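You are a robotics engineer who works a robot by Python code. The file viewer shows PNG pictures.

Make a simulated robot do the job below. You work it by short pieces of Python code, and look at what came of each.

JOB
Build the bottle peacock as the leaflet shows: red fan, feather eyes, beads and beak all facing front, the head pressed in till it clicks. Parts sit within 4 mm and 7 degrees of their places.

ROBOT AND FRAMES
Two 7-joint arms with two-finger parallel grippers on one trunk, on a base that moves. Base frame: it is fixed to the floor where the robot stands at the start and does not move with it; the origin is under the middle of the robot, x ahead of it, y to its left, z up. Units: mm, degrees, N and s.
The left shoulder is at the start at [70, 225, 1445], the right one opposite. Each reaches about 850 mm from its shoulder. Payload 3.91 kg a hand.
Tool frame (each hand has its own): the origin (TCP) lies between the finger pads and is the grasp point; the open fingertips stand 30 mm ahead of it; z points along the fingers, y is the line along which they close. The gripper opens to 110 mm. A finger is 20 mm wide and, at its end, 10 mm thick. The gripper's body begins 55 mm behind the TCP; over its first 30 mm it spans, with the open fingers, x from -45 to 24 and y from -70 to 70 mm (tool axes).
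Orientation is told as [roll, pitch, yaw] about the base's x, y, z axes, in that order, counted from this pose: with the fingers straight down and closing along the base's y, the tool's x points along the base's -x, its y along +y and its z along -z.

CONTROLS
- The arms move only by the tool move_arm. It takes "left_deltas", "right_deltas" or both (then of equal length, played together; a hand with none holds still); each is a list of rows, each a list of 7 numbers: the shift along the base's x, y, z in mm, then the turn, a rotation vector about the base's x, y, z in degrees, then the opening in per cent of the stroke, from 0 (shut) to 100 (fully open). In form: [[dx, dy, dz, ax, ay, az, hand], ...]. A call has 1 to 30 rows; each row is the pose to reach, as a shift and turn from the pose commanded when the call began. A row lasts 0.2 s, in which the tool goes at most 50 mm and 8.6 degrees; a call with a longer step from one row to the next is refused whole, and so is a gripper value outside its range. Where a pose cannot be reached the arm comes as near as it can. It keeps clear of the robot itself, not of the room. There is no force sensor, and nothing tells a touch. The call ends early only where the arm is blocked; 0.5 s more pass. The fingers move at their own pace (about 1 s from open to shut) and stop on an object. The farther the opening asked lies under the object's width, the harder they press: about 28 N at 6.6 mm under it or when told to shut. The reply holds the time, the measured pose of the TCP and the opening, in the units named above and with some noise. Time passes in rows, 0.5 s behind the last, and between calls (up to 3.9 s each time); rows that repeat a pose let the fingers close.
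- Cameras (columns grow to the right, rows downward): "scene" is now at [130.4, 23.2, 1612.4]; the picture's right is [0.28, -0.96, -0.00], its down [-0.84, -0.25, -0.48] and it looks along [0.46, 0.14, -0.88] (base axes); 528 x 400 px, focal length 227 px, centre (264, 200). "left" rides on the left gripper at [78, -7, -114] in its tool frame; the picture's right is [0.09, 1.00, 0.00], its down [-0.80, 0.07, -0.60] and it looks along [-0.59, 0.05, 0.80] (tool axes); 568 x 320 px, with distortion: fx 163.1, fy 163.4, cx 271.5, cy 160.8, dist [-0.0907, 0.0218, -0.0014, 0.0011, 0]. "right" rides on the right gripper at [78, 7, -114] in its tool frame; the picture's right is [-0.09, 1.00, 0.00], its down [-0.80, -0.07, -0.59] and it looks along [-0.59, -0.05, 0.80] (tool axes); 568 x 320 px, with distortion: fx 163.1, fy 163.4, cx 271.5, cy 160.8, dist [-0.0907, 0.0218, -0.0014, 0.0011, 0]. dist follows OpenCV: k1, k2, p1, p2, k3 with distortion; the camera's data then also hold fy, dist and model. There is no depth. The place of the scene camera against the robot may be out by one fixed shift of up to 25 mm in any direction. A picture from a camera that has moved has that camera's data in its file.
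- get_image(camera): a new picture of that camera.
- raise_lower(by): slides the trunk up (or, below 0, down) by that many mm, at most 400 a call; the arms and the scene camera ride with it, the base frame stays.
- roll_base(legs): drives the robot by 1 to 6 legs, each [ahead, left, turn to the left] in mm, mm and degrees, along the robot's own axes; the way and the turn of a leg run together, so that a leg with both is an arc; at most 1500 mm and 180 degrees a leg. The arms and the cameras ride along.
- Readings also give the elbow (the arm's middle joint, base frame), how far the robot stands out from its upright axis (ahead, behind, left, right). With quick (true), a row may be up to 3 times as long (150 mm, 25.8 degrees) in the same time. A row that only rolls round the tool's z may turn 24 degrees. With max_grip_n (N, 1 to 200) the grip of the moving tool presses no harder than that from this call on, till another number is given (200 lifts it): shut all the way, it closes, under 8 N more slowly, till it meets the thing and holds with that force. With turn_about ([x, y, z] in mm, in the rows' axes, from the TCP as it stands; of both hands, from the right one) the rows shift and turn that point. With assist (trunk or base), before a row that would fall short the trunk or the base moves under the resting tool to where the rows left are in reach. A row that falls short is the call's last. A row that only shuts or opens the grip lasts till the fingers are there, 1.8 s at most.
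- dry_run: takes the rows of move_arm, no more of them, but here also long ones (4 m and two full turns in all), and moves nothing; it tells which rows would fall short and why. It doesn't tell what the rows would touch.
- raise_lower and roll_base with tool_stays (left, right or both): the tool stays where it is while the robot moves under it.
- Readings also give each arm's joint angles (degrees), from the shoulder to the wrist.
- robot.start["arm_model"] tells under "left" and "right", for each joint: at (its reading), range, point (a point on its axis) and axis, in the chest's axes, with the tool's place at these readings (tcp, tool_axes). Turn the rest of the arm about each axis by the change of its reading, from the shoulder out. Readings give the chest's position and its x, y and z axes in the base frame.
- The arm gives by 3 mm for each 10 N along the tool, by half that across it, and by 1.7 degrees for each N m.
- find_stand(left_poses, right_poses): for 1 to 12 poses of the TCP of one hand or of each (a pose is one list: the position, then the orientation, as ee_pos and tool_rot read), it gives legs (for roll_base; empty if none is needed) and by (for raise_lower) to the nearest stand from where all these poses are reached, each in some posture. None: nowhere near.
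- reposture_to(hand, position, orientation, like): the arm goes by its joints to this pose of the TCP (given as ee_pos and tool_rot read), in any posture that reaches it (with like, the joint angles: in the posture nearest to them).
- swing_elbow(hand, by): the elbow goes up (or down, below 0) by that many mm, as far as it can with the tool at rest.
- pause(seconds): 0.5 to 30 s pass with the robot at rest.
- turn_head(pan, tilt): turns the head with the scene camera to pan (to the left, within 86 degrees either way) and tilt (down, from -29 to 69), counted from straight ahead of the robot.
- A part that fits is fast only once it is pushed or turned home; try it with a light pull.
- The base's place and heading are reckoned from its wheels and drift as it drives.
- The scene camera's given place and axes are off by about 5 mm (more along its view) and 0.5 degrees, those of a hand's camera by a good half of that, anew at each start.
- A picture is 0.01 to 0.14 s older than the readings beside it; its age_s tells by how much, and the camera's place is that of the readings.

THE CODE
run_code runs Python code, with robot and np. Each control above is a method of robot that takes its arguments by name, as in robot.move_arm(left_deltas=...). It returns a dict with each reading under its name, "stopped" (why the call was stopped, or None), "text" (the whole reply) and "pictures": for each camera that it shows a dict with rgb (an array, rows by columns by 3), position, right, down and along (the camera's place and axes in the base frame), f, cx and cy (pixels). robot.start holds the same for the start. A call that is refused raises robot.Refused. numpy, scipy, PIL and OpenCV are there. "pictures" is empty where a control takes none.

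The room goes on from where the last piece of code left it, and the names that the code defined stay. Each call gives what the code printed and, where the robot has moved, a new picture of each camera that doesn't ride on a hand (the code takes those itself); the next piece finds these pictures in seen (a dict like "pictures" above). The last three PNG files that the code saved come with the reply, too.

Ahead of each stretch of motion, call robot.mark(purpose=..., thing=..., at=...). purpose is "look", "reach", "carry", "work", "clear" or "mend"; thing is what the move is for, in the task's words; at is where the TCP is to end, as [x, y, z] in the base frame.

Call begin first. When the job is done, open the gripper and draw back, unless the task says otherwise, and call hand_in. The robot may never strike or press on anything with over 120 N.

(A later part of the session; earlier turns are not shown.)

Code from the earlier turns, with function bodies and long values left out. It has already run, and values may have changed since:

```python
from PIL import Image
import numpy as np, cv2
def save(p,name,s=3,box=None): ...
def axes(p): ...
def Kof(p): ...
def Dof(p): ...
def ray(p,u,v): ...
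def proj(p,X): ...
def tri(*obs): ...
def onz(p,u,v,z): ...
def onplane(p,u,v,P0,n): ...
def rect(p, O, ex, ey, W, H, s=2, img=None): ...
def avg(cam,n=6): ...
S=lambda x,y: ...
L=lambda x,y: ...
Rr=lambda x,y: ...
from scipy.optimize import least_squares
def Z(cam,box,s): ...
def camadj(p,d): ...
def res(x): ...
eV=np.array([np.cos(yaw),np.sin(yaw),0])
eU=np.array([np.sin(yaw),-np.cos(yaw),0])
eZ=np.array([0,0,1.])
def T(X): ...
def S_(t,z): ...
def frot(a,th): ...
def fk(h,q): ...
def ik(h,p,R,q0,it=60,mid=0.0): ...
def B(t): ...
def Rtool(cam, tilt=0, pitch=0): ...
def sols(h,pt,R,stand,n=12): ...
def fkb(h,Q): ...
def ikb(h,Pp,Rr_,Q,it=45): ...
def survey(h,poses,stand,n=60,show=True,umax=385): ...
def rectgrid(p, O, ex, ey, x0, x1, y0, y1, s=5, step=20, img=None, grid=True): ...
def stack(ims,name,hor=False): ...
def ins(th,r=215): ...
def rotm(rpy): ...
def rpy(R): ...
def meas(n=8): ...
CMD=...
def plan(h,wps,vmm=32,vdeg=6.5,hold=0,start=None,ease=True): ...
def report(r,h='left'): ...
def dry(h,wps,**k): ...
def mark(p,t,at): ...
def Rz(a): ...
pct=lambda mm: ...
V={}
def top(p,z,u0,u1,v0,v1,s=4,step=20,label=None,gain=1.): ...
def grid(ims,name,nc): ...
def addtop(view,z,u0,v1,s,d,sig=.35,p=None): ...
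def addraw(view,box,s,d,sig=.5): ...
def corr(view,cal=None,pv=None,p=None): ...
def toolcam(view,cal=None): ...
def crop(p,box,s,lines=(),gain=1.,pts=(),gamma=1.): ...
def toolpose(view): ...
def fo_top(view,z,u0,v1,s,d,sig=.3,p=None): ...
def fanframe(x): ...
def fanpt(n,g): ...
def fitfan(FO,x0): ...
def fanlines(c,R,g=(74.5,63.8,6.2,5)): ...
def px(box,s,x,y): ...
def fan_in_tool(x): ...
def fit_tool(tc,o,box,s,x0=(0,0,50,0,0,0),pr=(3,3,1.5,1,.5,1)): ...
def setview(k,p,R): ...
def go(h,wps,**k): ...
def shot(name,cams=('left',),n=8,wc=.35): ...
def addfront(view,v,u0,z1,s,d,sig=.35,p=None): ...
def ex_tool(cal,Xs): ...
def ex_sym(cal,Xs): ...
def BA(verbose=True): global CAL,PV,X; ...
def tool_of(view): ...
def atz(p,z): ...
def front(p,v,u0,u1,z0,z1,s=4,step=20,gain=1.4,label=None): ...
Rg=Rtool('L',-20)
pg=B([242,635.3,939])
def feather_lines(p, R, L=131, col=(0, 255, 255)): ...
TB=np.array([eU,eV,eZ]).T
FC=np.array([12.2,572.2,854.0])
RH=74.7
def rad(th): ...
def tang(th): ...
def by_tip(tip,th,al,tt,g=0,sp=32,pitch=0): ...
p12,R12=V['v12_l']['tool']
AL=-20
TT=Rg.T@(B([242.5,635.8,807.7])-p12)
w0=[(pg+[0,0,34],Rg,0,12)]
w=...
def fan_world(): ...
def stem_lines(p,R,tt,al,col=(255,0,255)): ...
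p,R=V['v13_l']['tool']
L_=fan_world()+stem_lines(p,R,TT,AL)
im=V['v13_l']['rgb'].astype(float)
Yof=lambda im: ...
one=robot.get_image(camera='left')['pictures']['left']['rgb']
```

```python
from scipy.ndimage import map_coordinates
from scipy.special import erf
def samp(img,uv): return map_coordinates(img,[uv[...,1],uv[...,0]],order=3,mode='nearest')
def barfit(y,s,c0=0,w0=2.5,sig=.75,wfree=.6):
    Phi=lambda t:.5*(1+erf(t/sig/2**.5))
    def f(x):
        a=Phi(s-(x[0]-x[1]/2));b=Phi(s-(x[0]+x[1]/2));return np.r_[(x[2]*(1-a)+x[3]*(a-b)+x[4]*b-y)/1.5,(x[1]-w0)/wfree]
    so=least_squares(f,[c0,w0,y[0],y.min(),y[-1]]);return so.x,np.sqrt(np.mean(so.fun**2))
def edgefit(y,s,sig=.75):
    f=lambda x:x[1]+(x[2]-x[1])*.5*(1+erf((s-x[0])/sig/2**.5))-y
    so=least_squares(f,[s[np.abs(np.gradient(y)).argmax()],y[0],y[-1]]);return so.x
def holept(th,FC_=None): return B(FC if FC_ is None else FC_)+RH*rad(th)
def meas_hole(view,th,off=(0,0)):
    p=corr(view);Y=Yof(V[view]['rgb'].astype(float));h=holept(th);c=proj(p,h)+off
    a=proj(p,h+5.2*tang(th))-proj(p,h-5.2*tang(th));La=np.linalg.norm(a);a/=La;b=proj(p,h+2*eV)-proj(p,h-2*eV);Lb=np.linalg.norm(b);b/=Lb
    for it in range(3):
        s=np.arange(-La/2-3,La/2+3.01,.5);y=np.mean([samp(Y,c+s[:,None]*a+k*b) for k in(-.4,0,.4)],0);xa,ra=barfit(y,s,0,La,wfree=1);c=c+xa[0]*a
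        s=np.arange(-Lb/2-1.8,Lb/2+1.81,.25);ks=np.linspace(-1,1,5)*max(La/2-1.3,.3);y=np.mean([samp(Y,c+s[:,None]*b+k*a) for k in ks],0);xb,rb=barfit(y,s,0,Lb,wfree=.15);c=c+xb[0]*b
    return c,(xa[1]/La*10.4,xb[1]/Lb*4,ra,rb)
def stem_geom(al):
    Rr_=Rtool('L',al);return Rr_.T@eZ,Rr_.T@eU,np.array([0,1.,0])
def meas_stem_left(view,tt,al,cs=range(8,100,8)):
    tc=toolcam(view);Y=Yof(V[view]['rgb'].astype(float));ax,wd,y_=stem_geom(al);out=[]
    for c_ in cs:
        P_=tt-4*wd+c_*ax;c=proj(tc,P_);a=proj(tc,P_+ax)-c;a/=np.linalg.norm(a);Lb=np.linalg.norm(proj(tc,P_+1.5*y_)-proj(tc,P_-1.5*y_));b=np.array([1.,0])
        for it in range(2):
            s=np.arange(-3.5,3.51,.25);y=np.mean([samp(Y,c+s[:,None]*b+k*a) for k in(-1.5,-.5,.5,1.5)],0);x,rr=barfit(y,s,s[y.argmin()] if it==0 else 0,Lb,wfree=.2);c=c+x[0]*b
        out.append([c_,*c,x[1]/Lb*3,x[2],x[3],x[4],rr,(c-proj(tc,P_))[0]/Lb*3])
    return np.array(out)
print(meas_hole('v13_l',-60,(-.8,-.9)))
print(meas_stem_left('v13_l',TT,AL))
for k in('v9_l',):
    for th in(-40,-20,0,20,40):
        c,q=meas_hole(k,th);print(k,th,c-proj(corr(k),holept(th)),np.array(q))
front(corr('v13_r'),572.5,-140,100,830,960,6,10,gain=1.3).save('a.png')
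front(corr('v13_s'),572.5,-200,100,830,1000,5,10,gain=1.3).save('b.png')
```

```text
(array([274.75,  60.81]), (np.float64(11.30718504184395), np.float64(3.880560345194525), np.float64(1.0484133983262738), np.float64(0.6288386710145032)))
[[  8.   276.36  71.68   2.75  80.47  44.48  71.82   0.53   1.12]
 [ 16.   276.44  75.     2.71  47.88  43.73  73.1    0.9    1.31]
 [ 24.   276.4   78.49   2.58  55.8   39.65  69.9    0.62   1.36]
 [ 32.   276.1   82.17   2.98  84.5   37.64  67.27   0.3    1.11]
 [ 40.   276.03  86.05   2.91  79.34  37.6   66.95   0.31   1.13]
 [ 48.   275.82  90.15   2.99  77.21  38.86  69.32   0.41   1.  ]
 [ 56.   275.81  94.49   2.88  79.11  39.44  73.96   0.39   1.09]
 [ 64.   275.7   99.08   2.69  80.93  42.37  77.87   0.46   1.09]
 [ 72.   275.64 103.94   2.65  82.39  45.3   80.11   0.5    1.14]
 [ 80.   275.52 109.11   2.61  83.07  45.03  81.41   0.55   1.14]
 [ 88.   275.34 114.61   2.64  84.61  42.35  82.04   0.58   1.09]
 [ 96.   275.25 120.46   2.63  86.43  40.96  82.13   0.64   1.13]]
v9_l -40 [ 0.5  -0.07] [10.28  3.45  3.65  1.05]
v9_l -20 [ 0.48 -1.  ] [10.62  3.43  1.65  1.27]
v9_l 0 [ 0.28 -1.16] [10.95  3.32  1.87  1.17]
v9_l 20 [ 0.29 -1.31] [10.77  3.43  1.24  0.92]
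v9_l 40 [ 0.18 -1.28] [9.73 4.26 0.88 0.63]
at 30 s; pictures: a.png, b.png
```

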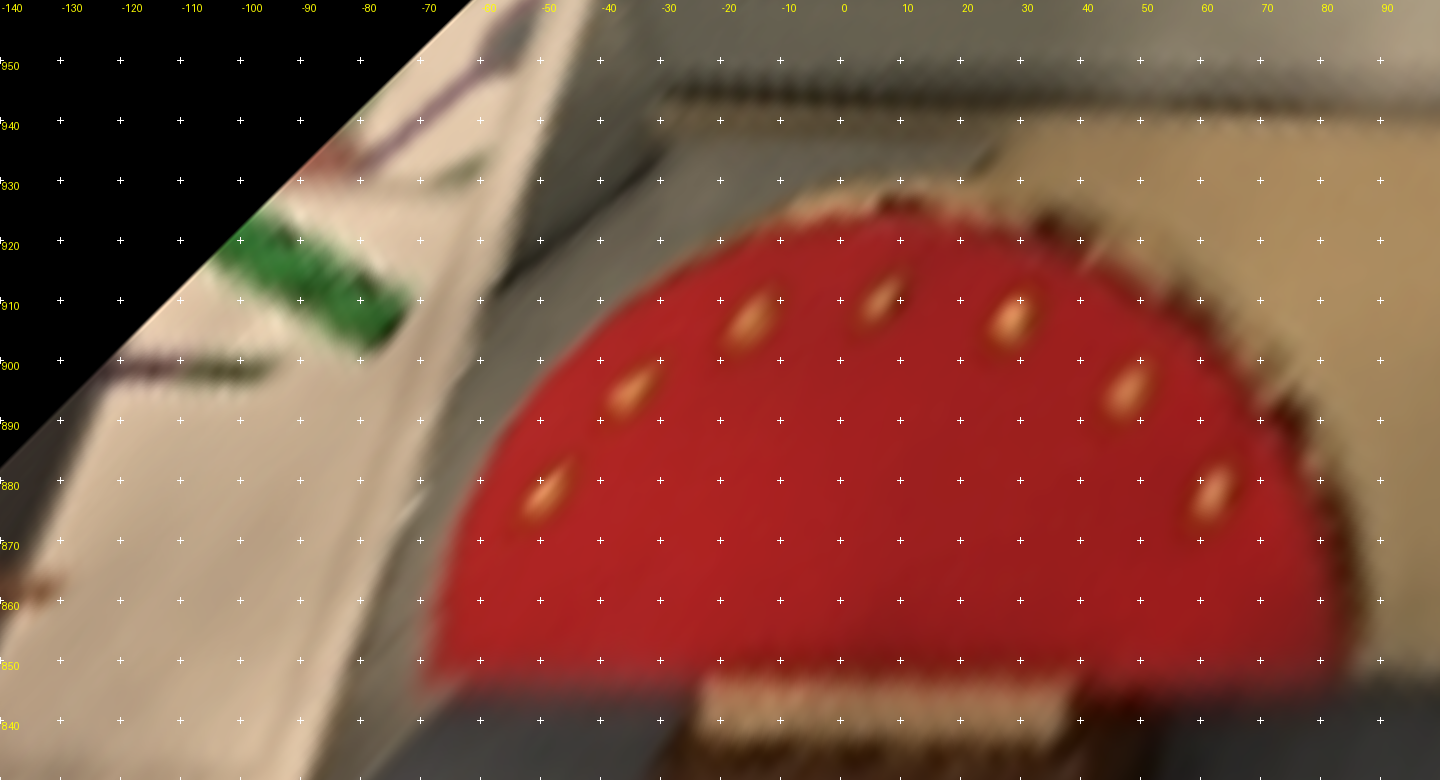

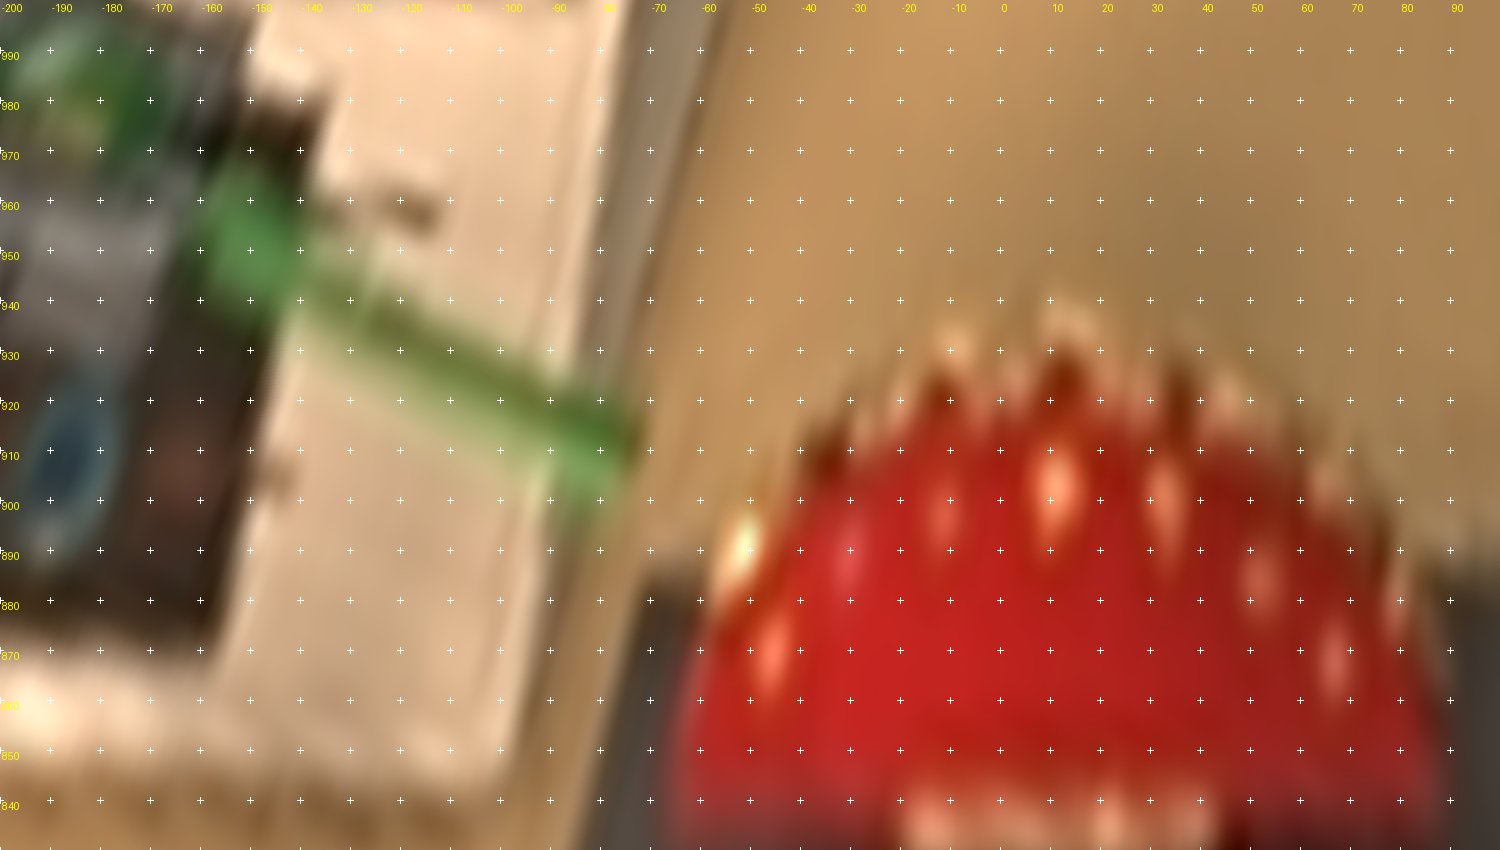

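```python
def meas_studs(view,ths=range(-60,61,20)):
    p=corr(view);Y=Yof(V[view]['rgb'].astype(float));out={}
    for th in ths:
        c=proj(p,B(FC)+63.8*rad(th)-6.5*eV)
        if not(5<c[0]<Y.shape[1]-5): continue
        g=np.stack(np.meshgrid(np.arange(-2.5,2.6,.5),np.arange(-2.5,2.6,.5)),-1);g=g[np.linalg.norm(g,axis=-1)<=2.6]
        for it in range(5):
            y=samp(Y,c+g);b=np.percentile(y,30);w_=np.clip(y-b-.25*(y.max()-b),0,None);c=c+(w_[:,None]*g).sum(0)/w_.sum()
        out[th]=c
    return out
def meas_stem_side(view,tip,th,cs=range(5,32,6),sig=.6):
    p=corr(view);Y=Yof(V[view]['rgb'].astype(float));out=[]
    for c_ in cs:
        P_=tip+c_*rad(th);c=proj(p,P_);a=proj(p,P_+rad(th))-c;a/=np.linalg.norm(a);b=np.array([-a[1],a[0]])
        cor=[(proj(p,P_+i*4*tang(th)+j*1.5*eV)-c)@b for i in(-1,1) for j in(-1,1)];Lb=np.ptp(cor)
        for it in range(2):
            s=np.arange(-4,4.01,.25);y=np.mean([samp(Y,c+s[:,None]*b+k*a) for k in(-1,0,1)],0);x,rr=barfit(y,s,0,Lb,sig,wfree=.5);c=c+x[0]*b
        out.append([c_,*c,x[1],Lb,x[2],x[3],x[4],rr,(c-proj(p,P_))@b/((proj(p,P_+tang(th))-proj(p,P_))@b)])
    return np.array(out)
st=meas_studs('v13_r');print({k:(v-proj(corr('v13_r'),B(FC)+63.8*rad(k)-6.5*eV)).round(2) for k,v in st.items()})
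st7=meas_studs('v8_r',(-60,-40,20,40,60));print({k:(v-proj(corr('v8_r'),B(FC)+63.8*rad(k)-6.5*eV)).round(2) for k,v in st7.items()})
p13,R13=V['v13_l']['tool'];TT1=TT+[0,1.1,0];tip=p13+R13@TT1;print(T(tip))
sr=meas_stem_side('v13_r',tip,-60);print(sr)
# tip ends
def tip_edge(view,cam,P_,axv,sig):
    Y=Yof(V[view]['rgb'].astype(float));c=proj(cam,P_);a=proj(cam,P_+axv)-c;sc=np.linalg.norm(a);a/=sc;b=np.array([-a[1],a[0]])
    s=np.arange(-4,4.01,.25)
    for it in range(2):
        y=np.mean([samp(Y,c+s[:,None]*a+k*b) for k in(-.4,0,.4)],0);x=edgefit(y,s,sig);c=c+x[0]*a
    return c,(c-proj(cam,P_))@a/sc,x[1:],y[::2].round()
ax,wd,_=stem_geom(AL)
print(tip_edge('v13_l',toolcam('v13_l'),TT1-4*wd+3*ax,ax,.75))
print(tip_edge('v13_r',corr('v13_r'),tip+sr[0,-1]*tang(-60),rad(-60),.6))
```

```text
{-60: array([-1.  , -0.65]), -40: array([-1.03, -0.88]), -20: array([-0.87, -0.7 ]), 0: array([-0.85, -1.  ]), 20: array([-0.09, -0.82]), 40: array([-0.2 , -1.04]), 60: array([ 0.08, -0.97])}
{-60: array([ 0.58, -0.23]), -40: array([ 0.56, -0.29]), 20: array([ 1.09, -0.29]), 40: array([ 0.6 , -0.56]), 60: array([ 0.94, -0.6 ])}
[-74.36 573.44 904.76]
[[  5.   527.19 124.15   4.15   4.11 139.86  62.98 147.34   1.09  -0.62]
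 [ 11.   535.04 123.26   4.31   4.19 146.96  66.04 162.85   2.29  -0.03]
 [ 17.   543.46 121.8    4.27   4.29 166.4   59.43 160.43   2.63  -0.72]
 [ 23.   552.66 120.63   4.52   4.39 146.65  69.23 160.29   2.02  -0.41]
 [ 29.   562.68 119.07   4.65   4.51 161.61  68.03 148.49   1.81  -0.75]]
(array([276.38,  69.88]), np.float64(0.2566152520789978), array([83.25, 46.28]), array([79., 82., 84., 85., 85., 83., 79., 73., 64., 57., 51., 47., 46., 46., 46., 47., 47.]))
(array([520.92, 125.03]), np.float64(-0.03293192488035631), array([125.94,  46.49]), array([122., 124., 126., 128., 129., 128., 121., 107.,  87.,  66.,  48.,  39.,  38.,  43.,  50.,  55.,  57.]))
at 30 s; pictures: none, as the robot has not moved
```

```python
def fan_edges(view,chan='Y',ths=None):
    p=corr(view);im=V[view]['rgb'].astype(float);Y=Yof(im) if chan=='Y' else im[...,0]-im[...,1];out=[]
    items=[(B(FC)+75*rad(t)-6*eV,rad(t),tang(t),t) for t in (ths or range(-70,90,10))]+[(B(FC)+x*eU-6*eV,-eZ,eU,1000+x) for x in(-60,-45,-20,-10,0,10,20,45,60)]
    for P_,n,t,nm in items:
        c=proj(p,P_);a=proj(p,P_+t)-c;a/=np.linalg.norm(a);b=np.array([-a[1],a[0]]);sc=(proj(p,P_+n)-c)@b
        if sc<0: b=-b;sc=-sc
        s=np.arange(-2.5,2.51,.25);c0=c.copy()
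        for it in range(2):
            y=np.mean([samp(Y,c+s[:,None]*b+k*a) for k in(-2,-1,0,1,2)],0);x=edgefit(y,s,.6 if chan=='Y' else 1.1);c=c+np.clip(x[0],-2,2)*b
        out.append([nm,*c,*b,(c-c0)@b/sc,x[1],x[2]])
    return np.array(out)
for v in('v13_r','v9_r','v8_r'):
    a=fan_edges(v);b=fan_edges(v,'C');print(v);print(np.c_[a[:,0],a[:,5:],b[:,5:]])
```

```text
v13_r
[[ -70.     -1.04   60.99   90.67   -0.7   102.02   12.63]
 [ -60.     -1.22   61.94   86.59   -1.11  101.6    10.76]
 [ -50.     -1.81   61.35   81.44   -1.2    99.72    9.14]
 [ -40.     -1.71   60.4    81.16   -1.41   99.39    9.41]
 [ -30.     -1.04   57.83   80.1    -1.22   96.79   10.71]
 [ -20.     -0.37   56.76   74.7    -0.83   95.31   12.76]
 [ -10.     -0.59   55.04  102.1     0.06   90.68   18.41]
 [   0.      2.33   55.44   81.75    0.25   93.04   18.13]
 [  10.     -0.44   51.88   90.4     0.22   87.83   23.19]
 [  20.      5.65   42.17   95.77   -0.48   87.6    22.42]
 [  30.      1.89   49.92   95.66   -0.42   94.6    27.09]
 [  40.      5.23   43.88  102.62    0.22   91.53   22.94]
 [  50.      2.42   48.88   94.44   -0.34   93.97   25.89]
 [  60.      5.76   41.09  106.2     0.2    93.25   21.77]
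 [  70.      5.68   44.36  102.29   -0.21   93.11   22.15]
 [  80.      4.81   36.78   97.98   -0.34   77.47   19.07]
 [ 940.      2.98   56.75   47.23    2.2    99.21    5.4 ]
 [ 955.      3.43   59.42   46.36    2.5    99.64    4.17]
 [ 980.      1.56   48.93   97.71    1.45   95.48   29.2 ]
 [ 990.      1.55   46.13   91.05    1.51   89.38   27.43]
 [1000.      1.72   43.48   85.76    1.5    85.66   26.07]
 [1010.      1.92   44.83   87.47    1.78   87.58   27.69]
 [1020.      1.8    45.82   88.4     1.88   88.36   28.24]
 [1045.      3.39   50.26   17.16    3.01   93.55   13.2 ]
 [1060.      3.09   46.67   29.01    2.8    81.23    4.25]]
v9_r
[[ -70.     -0.98   60.01   87.16   -0.64  100.02   13.03]
 [ -60.     -1.14   60.94   85.03   -0.9    99.52   10.71]
 [ -50.     -1.51   61.38   79.77   -1.14  100.46    8.24]
 [ -40.     -1.53   60.95   78.58   -1.3   100.81    8.94]
 [ -30.     -1.23   60.71   76.66   -1.15  100.39   10.08]
 [ -20.     -0.54   59.82   73.99   -0.71   98.47   12.63]
 [ -10.     -0.82   56.54  107.25   -0.01   92.43   18.67]
 [   0.      2.36   50.66   81.23    0.51   94.66   18.02]
 [  10.     -0.33   50.91   94.44    0.13   86.79   24.3 ]
 [  20.      5.22   34.4    85.18   -0.28   85.69   19.19]
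 [  30.      3.06   48.2    84.49   -0.81   93.64   20.67]
 [  40.      5.3    47.29   97.86   -0.57   94.47   21.54]
 [  50.      3.48   50.72   87.4    -0.53   93.63   22.31]
 [  60.      5.46   37.76   98.59   -0.02   95.33   21.23]
 [  70.      4.56   47.81   97.54   -0.43   92.6    22.12]
 [  80.      4.69   33.75   93.29    0.23   70.45   19.36]
 [ 940.      3.22   58.27   46.72    2.38  102.32    5.27]
 [ 955.      3.82   57.9    46.65    2.35   95.5     4.3 ]
 [ 980.      1.78   48.84   97.95    1.65   96.69   29.68]
 [ 990.      1.52   48.42   95.97    1.47   94.77   29.17]
 [1000.      1.69   46.07   87.37    1.54   90.54   27.63]
 [1010.      1.76   45.26   89.46    1.74   89.15   28.36]
 [1020.      1.98   46.23   91.62    2.     89.68   29.37]
 [1045.      3.35   51.11   16.27    3.06   95.99   12.46]
 [1060.      3.48   43.81   28.74    2.81   76.43    4.86]]
v8_r
[[ -70.      0.11   61.33   90.81    0.43  101.97   13.34]
 [ -60.      0.07   62.71   90.38    0.32  102.66   13.14]
 [ -50.     -0.01   62.8    86.52    0.32  102.78   11.98]
 [ -40.      0.28   62.44   86.35    0.33  101.8    11.8 ]
 [ -30.      1.16   59.21   86.19    0.7    98.46   13.54]
 [ -20.      6.52   56.38   33.5     1.15   84.17   12.6 ]
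 [ -10.     -0.38   53.07   30.17   -6.98   16.29    3.63]
 [   0.     -1.42   51.24   38.78    3.41    1.04    1.55]
 [  10.      1.6    15.64   25.54    2.41   28.74    5.13]
 [  20.      7.87   25.32   83.96    1.     59.46   14.95]
 [  30.      4.     45.5    74.36    0.52   84.76   20.95]
 [  40.      7.26   41.3    98.55    1.81   89.12   19.91]
 [  50.      2.32   49.35   96.22    0.51   95.02   26.66]
 [  60.      5.79   37.53   86.01    0.61   99.66   18.97]
 [  70.      5.04   44.66   79.92    0.08   96.35   18.89]
 [  80.      4.24   40.19   77.87    0.05   75.77   16.14]
 [ 940.      0.92   60.41   48.98    0.25  104.9     4.94]
 [ 955.      1.41   59.57   47.94    0.4   101.85    3.8 ]
 [ 980.     -0.52   47.6    97.77    0.15   86.85   26.41]
 [ 990.     -0.22   41.56   83.1     0.28   74.48   23.85]
 [1000.     -0.22   40.12   83.24    0.09   73.54   23.21]
 [1010.      0.03   42.49   84.49    0.02   81.     24.33]
 [1020.     -0.14   43.95   85.31   -0.25   84.38   27.94]
 [1045.      1.55   50.48   16.87    1.3    93.52    9.64]
 [1060.      1.2    48.47   29.08    1.16   83.08    3.76]]
at 30 s; pictures: none, as the robot has not moved
```

```python
TH=-60
def step(dax=0,dlat=0,dv=0,sp=8,g=None,drot=0,about=None,**k):
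    p,R,g0=CMD['left'];p=p+dax*rad(TH)+dlat*tang(TH)+dv*eV
    if drot:
        Q=frot(eV,np.radians(drot));a=R@about;p=p+a-Q@a;R=Q@R
    return go('left',[(p,R,g0 if g is None else g,sp)],**k)
def show(view,box=(255,40,300,100),s=18,gain=1.8): return crop(corr(view),box,s,gain=gain)
r=step(-17,-2,-1.95);shot('v14',('left','right'),n=12)
stack([show('v13_l'),show('v14_l')],'a.png',True)
front(corr('v14_r'),572.5,-130,20,840,950,9,10,gain=1.3).save('b.png')
print(Yof(V['v14_l']['rgb'].astype(float))[54:84,269:285].round().astype(int))
```

```text
left stopped None uvz [-174.14  569.38  961.4 ] err [ 0.91 -0.38  0.87] rot err [ 0.03 -0.    0.1 ] gap 5.8 
  q [-1.3, 50.4, -54.0, 34.1, 66.6, 90.3, 92.6] elbow [-297.33  367.51 1242.1 ] chest z 1444.4 t 32.0
  cam-derived err [0.18 0.96 0.25] [ 0.16 -0.17  0.12]
[[66 65 64 63 57 46 45 52 60 63 65 67 67 66 66 66]
 [68 68 67 64 57 47 48 58 64 66 68 70 70 66 64 63]
 [69 69 69 65 57 48 52 63 67 67 70 71 70 67 63 62]
 [71 72 70 66 57 47 53 65 69 68 70 71 70 67 63 61]
 [72 73 73 69 58 47 53 65 68 69 70 71 70 67 64 61]
 [73 74 75 71 59 47 53 65 69 70 70 72 70 68 65 63]
 [73 75 77 73 60 47 53 66 71 72 73 74 71 68 65 63]
 [73 75 76 71 56 46 54 67 72 73 74 75 72 67 65 63]
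 [74 73 69 61 51 47 56 67 71 71 73 75 72 67 65 63]
 [74 69 61 53 48 48 56 65 69 71 73 75 72 68 66 64]
 [72 67 58 51 48 46 49 56 65 74 78 76 72 69 67 65]
 [72 68 60 53 49 43 38 39 57 77 83 78 72 69 67 67]
 [73 71 65 57 50 42 31 28 52 76 84 80 74 70 68 67]
 [72 71 68 61 53 43 28 25 50 75 83 80 75 70 67 66]
 [69 67 67 63 54 43 27 25 51 75 82 79 74 70 67 65]
 [68 66 66 63 55 45 31 28 53 75 82 78 73 68 66 65]
 [69 68 68 63 55 50 41 36 55 76 83 77 70 66 66 65]
 [69 70 69 63 55 54 50 43 57 76 83 76 69 66 65 64]
 [69 70 68 61 54 56 55 45 56 75 82 75 68 65 64 64]
 [70 70 67 59 56 60 57 46 55 74 81 74 67 65 64 63]
 [69 69 64 58 58 63 59 47 57 77 83 75 67 63 63 63]
 [69 66 61 55 57 62 57 46 59 80 85 77 68 63 62 63]
 [70 66 60 54 57 62 55 46 60 81 86 78 68 64 62 63]
 [76 71 61 56 61 64 54 44 60 79 83 74 67 64 62 63]
 [86 78 64 57 64 67 55 44 59 77 78 71 66 64 63 63]
 [90 81 64 57 65 69 56 44 59 77 78 70 66 65 64 63]
 [83 76 63 58 65 70 57 45 60 79 79 71 66 66 65 64]
 [78 73 62 57 63 66 56 45 61 79 80 72 67 66 66 66]
 [81 75 63 56 57 57 49 43 60 79 79 73 68 66 67 68]
 [89 83 67 55 53 51 46 43 59 78 79 73 69 68 67 67]]
at 32 s; pictures: scene, a.png, b.png
```

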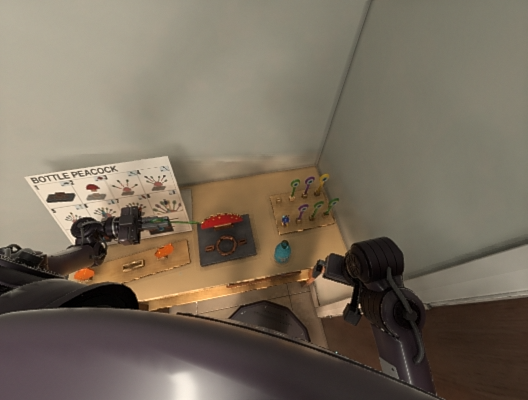

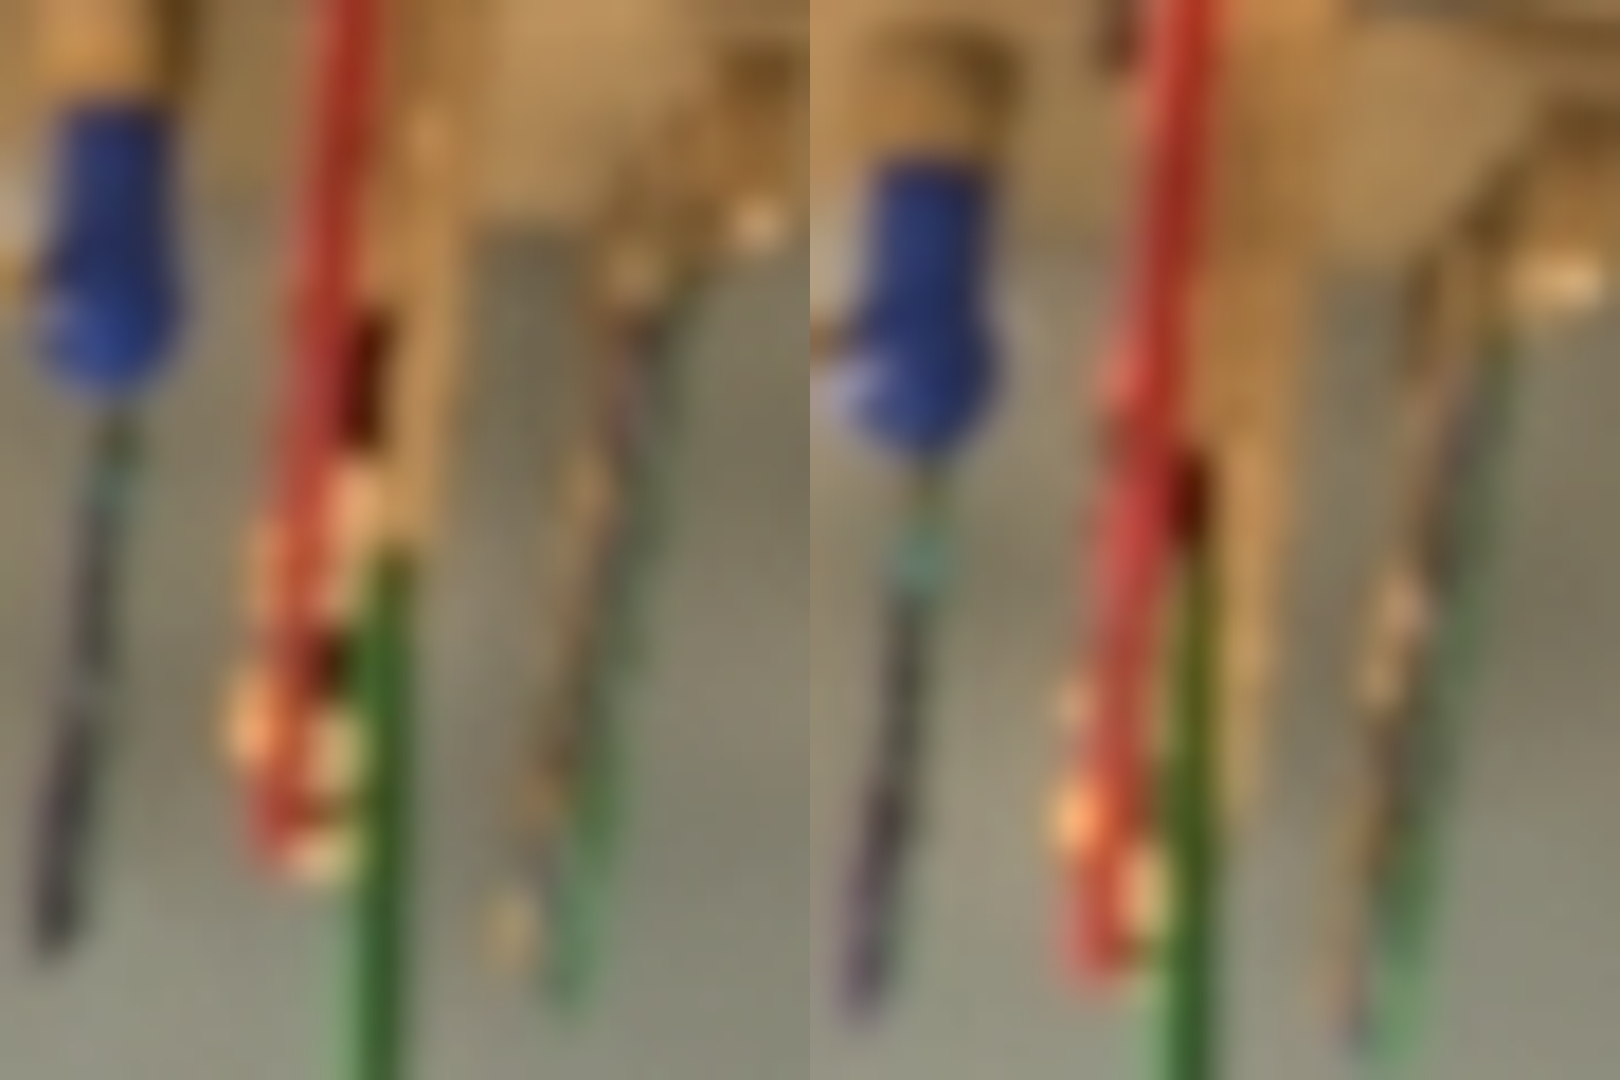

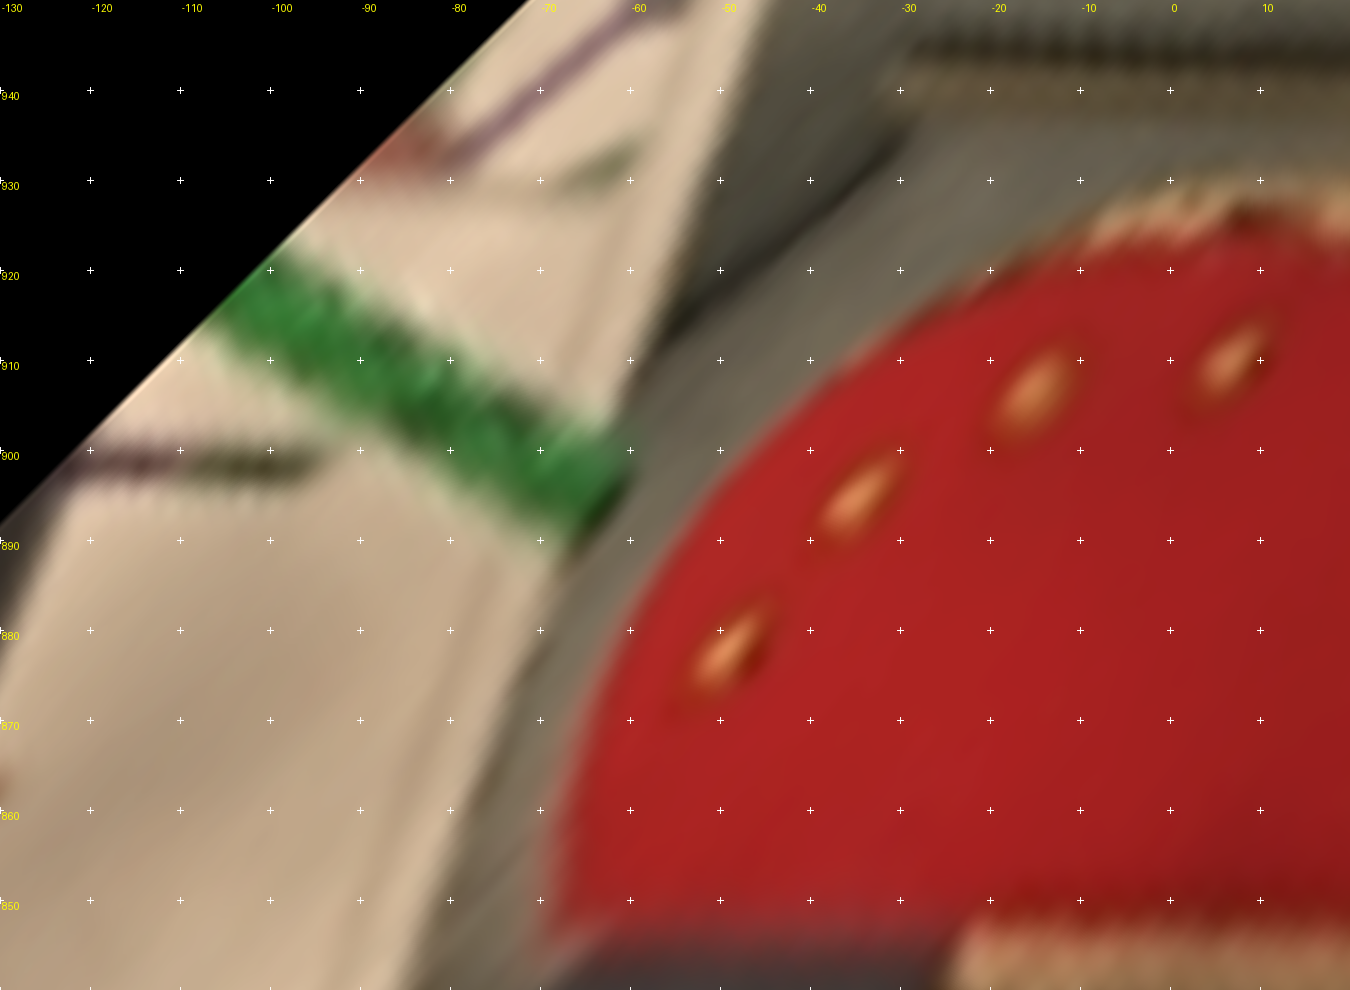

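```python
def stem_y(view,tt,al):
    m=meas_stem_left(view,tt,al,range(40,100,8));k=np.polyfit(m[:,0],m[:,-1],1);return tt[1]+np.mean(m[:,-1]),tt[1]+k[1],m[:,-1]
def hole_rel(view,tt,al,gap,row_near,verbose=True):
    # tt: tip centre in tool; gap: axial distance; row_near: guess of the near edge's row
    tc=toolcam(view);Y=Yof(V[view]['rgb'].astype(float));ax,wd,y_=stem_geom(al);H=tt-gap*ax
    c=proj(tc,H-5.5*wd);a=proj(tc,H)-c;a/=np.linalg.norm(a);b=np.array([1.,0]);c=c+a*(row_near-c[1])/a[1]
    s=np.arange(-4,4.01,.25);y=np.mean([samp(Y,c+k*a+s[:,None]*b) for k in(1.8,2.4,3)],0);c=c+b*s[y.argmin()]
    for it in range(2):
        s=np.arange(-2.5,2.51,.25);y=np.mean([samp(Y,c+k*b+s[:,None]*a) for k in(-.2,.2,.6)],0);e=edgefit(y,s);c=c+e[0]*a
        Lb=np.linalg.norm(proj(tc,H+2*y_)-proj(tc,H-2*y_));s=np.arange(-Lb/2-1.3,Lb/2+2.01,.25);y=np.mean([samp(Y,c+k*a+s[:,None]*b) for k in(1.7,2.3,2.9)],0);xb,rb=barfit(y,s,0,Lb,wfree=.1);c=c+xb[0]*b
    Pn=onplane(tc,*c,H,ax);d=Pn+5.5*wd-H
    Pe=onplane(tc,*(c+2.3*a+b*xb[1]/2),H,ax)
    if verbose: print('near edge px',c,'levels',xb[2:],'w',xb[1]/Lb*4,'| hole minus tip: lat %.2f  v %.2f (by rear edge %.2f)'%(d@wd,d@y_,(Pe-H)@y_-2))
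    return d@wd,d@y_
print(stem_y('v13_l',TT1,AL),stem_y('v14_l',TT1,AL))
# tip from the left camera, with its length fixed by the right camera
tc=toolcam('v13_l');ax,wd,y_=stem_geom(AL)
Pn=onplane(tc,276.38,69.88,TT1+.5*ax,ax);TT2=Pn+4*wd;print(TT1,TT2)
hole_rel('v13_l',TT2,AL,26.3,57);hole_rel('v14_l',TT2,AL,9.3,64.4)
p,R=V['v14_l']['tool'];tip=p+R@TT1
sr=meas_stem_side('v14_r',tip,-60,range(8,50,6));print(sr[:,-1]);a=fan_edges('v14_r');print(a[[0,1,2,3,18,19,20,21,22],5]);print((tip-B(FC))@tang(-60),(tip-B(FC))@rad(-60),T(tip))
print(tip_edge('v14_r',corr('v14_r'),tip+sr[0,-1]*tang(-60),rad(-60),.6)[:3])
```

```text
(np.float64(1.5915841963681998), np.float64(1.5263409356345043), array([ 0.03, -0.1 , -0.01, -0.01,  0.04,  0.04, -0.01,  0.03])) (np.float64(1.6056017739950674), np.float64(1.5517274231259575), array([-0.05,  0.04,  0.02,  0.04,  0.01,  0.01, -0.  ,  0.06]))
[ 45.89   1.59 124.22] [ 44.42   1.71 124.22]
near edge px [275.24  56.69] levels [50.09 22.33 80.1 ] w 3.857954611752076 | hole minus tip: lat -3.26  v -2.37 (by rear edge -2.51)
near edge px [275.93  64.66] levels [54.12 22.16 83.01] w 3.7825832051191535 | hole minus tip: lat -0.66  v -0.92 (by rear edge -1.08)
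[-1.44 -0.14 -0.56 -0.4   0.31 -0.81 -0.39]
[-0.98 -1.31 -1.68 -1.68  1.6   1.59  1.73  1.87  1.88]
-1.2516668722102164 82.82191752600605 [-60.15 571.51 894.33]
(array([502.1 , 126.04]), np.float64(0.07126039205907746), array([81.15, 45.05]))
at 32 s; pictures: none, as the robot has not moved
```

```python
p,R,g=CMD['left']
r=go('left',[(p-4*rad(TH)-.9*eV,R,0,4),(p-13*rad(TH)-.9*eV,R,0,3)],ease=False);shot('v15',('left','right'),n=12)
stack([show('v14_l'),show('v15_l')],'a.png',True)
front(corr('v15_r'),572.5,-130,20,840,950,9,10,gain=1.3).save('b.png')
print(stem_y('v15_l',TT1,AL))
def fan_shift(view):
    a=fan_edges(view,ths=range(-80,-20,10));return a[:,5]
print(fan_shift('v14_r'),fan_shift('v15_r'))
```

```text
left stopped None uvz [-165.92  567.62  955.4 ] err [-2.13 -1.24  1.37] rot err [ 0.15 -0.3   0.09] gap 5.8 
  q [-0.1, 49.5, -56.3, 33.5, 67.4, 88.9, 92.5] elbow [-294.15  368.67 1238.9 ] chest z 1445.4 t 33.3
  cam-derived err [-2.5  -0.03  2.81] [ 0.18 -0.29  0.12]
(np.float64(1.5922634863425817), np.float64(1.5429033131267962), array([-0.02, -0.06,  0.08, -0.02, -0.02,  0.03, -0.  ,  0.04]))
[-0.57 -0.98 -1.31 -1.68 -1.68 -1.04  2.92  3.66  1.6   1.59  1.73  1.87  1.88  3.37  3.27] [ 0.14 -0.27  1.47 -0.64 -0.3   0.35  1.97  2.4   0.47  0.34  0.41  0.43  0.54  2.1   2.06]
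at 33 s; pictures: scene, a.png, b.png
```

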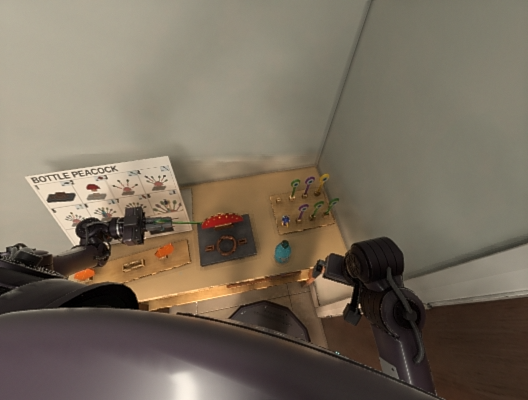

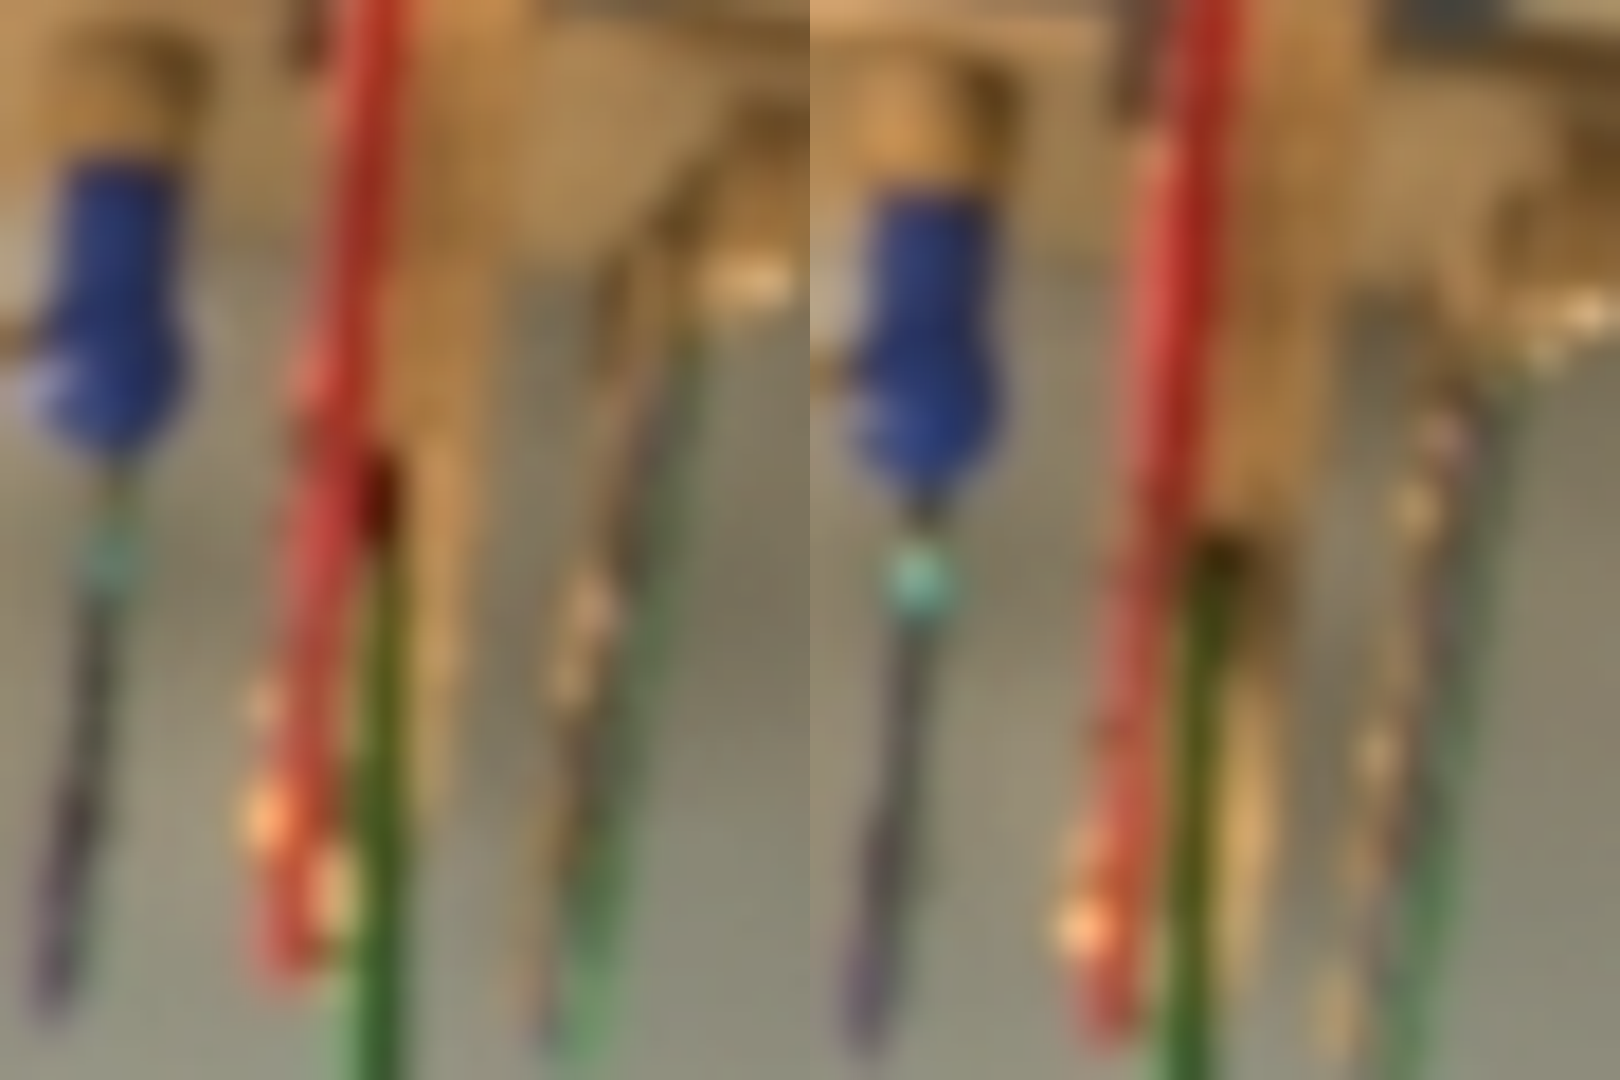

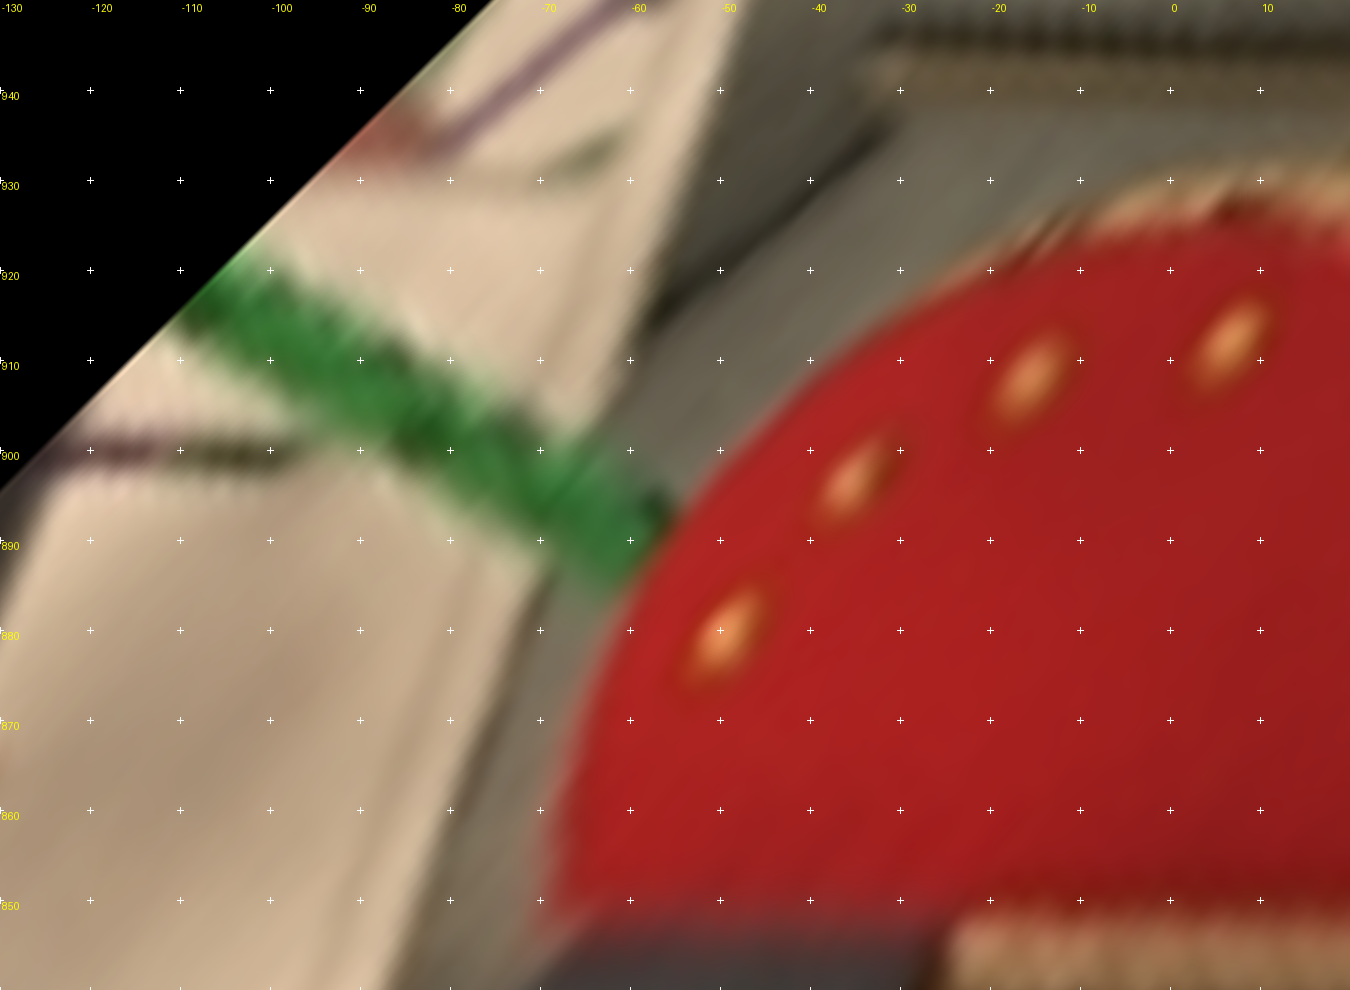

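```python
print(Yof(V['v15_l']['rgb'].astype(float))[58:84,269:286].round().astype(int))
def redline(view,rows):
    Y=Yof(V[view]['rgb'].astype(float));out=[]
    for r_ in rows:
        y=Y[r_-1:r_+2].mean(0);c=272+y[272:280].argmin();s=np.arange(c-.5,c+4.01,.25);e=edgefit(samp(np.array([y,y,y]),np.c_[s,np.ones_like(s)]),s);out.append(e[0])
    return np.array(out)
for v in('v13_l','v14_l','v15_l'): print(v,redline(v,range(42,66,3)))
stack([crop(corr(v),(200,0,360,130),5,gain=1.8) for v in('v14_l','v15_l')],'a.png',True)
# background shift between the two pictures
def shift(a,b,box):
    A=Yof(V[a]['rgb'].astype(np.float32))[box[1]:box[3],box[0]:box[2]].astype(np.float32);Bm=Yof(V[b]['rgb'].astype(np.float32))[box[1]:box[3],box[0]:box[2]].astype(np.float32)
    W=np.eye(2,3,dtype=np.float32);cc,W=cv2.findTransformECC(A,Bm,W,cv2.MOTION_TRANSLATION,(3,200,1e-6),None,3);return W[:,2],cc
for nm,box in(('plate',(385,55,470,115)),('fan',(440,128,485,160)),('leaflet',(480,85,565,118))): print(nm,shift('v14_r','v15_r',box),shift('v13_r','v14_r',box))
```

```text
[[68 69 69 71 72 63 48 44 51 58 59 58 62 66 62 55 50]
 [70 71 71 72 71 60 46 46 56 61 62 62 65 68 64 56 51]
 [71 71 72 72 69 57 44 47 58 64 64 63 67 69 65 58 53]
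 [70 70 71 72 67 55 43 47 58 64 65 65 68 69 65 59 55]
 [70 70 71 72 67 53 41 47 59 65 67 67 69 69 65 60 57]
 [70 70 71 72 66 52 41 47 61 68 69 69 69 68 65 61 59]
 [71 71 71 72 66 52 41 50 64 70 71 70 70 68 64 62 60]
 [70 71 71 71 64 50 44 52 65 71 69 69 70 68 64 62 62]
 [70 71 71 68 59 47 43 53 65 69 66 66 69 68 66 65 64]
 [69 71 72 66 55 43 42 52 64 67 63 62 65 68 68 68 67]
 [68 70 72 67 56 43 42 50 57 60 59 59 62 66 68 69 68]
 [68 70 71 67 56 44 41 40 41 45 49 53 58 63 68 70 69]
 [67 68 68 64 55 45 40 33 27 30 38 47 53 62 68 69 68]
 [66 66 64 59 52 44 39 32 25 27 36 44 52 61 68 69 68]
 [67 66 63 58 51 44 40 32 30 32 38 44 51 60 67 68 67]
 [68 68 67 62 53 47 43 34 32 36 41 45 51 60 66 67 66]
 [69 70 70 65 55 51 48 37 33 38 44 48 52 60 65 65 64]
 [70 71 70 65 56 55 53 39 34 41 47 51 55 61 64 63 64]
 [72 72 70 64 56 57 54 41 37 46 52 54 57 60 62 62 62]
 [73 73 72 65 57 57 53 41 44 55 59 58 58 60 61 61 61]
 [75 74 72 66 59 59 53 42 50 63 67 63 61 61 60 61 63]
 [75 72 68 63 61 62 54 43 52 68 73 68 64 62 60 60 63]
 [75 68 62 58 61 64 55 42 52 71 77 72 65 62 60 60 65]
 [76 70 65 62 62 64 55 42 53 74 81 74 65 62 61 61 71]
 [78 75 70 67 65 65 55 44 57 77 84 76 66 61 61 61 71]
 [79 77 73 67 64 64 55 45 60 81 87 79 67 62 62 61 66]]
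v13_l [275.6  275.7  275.97 274.59 274.35 276.73 276.18 275.91]
v14_l [263.04 277.08 276.58 276.33 276.12 275.45 275.5  275.54]
v15_l [278.31 278.19 277.69 277.59 277.49 277.22 276.76 276.55]
plate (array([-0.3 ,  0.29], dtype=float32), 0.992940446026781) (array([ 0.06, -0.02], dtype=float32), 0.9995378316870265)
fan (array([-1.21,  0.4 ], dtype=float32), 0.8502799569385396) (array([ 0.13, -0.05], dtype=float32), 0.9812725861960503)
leaflet (array([-0.7 ,  0.24], dtype=float32), 0.9799069488843629) (array([ 0.22, -0.15], dtype=float32), 0.9855350368784374)
at 33 s; pictures: a.png
```

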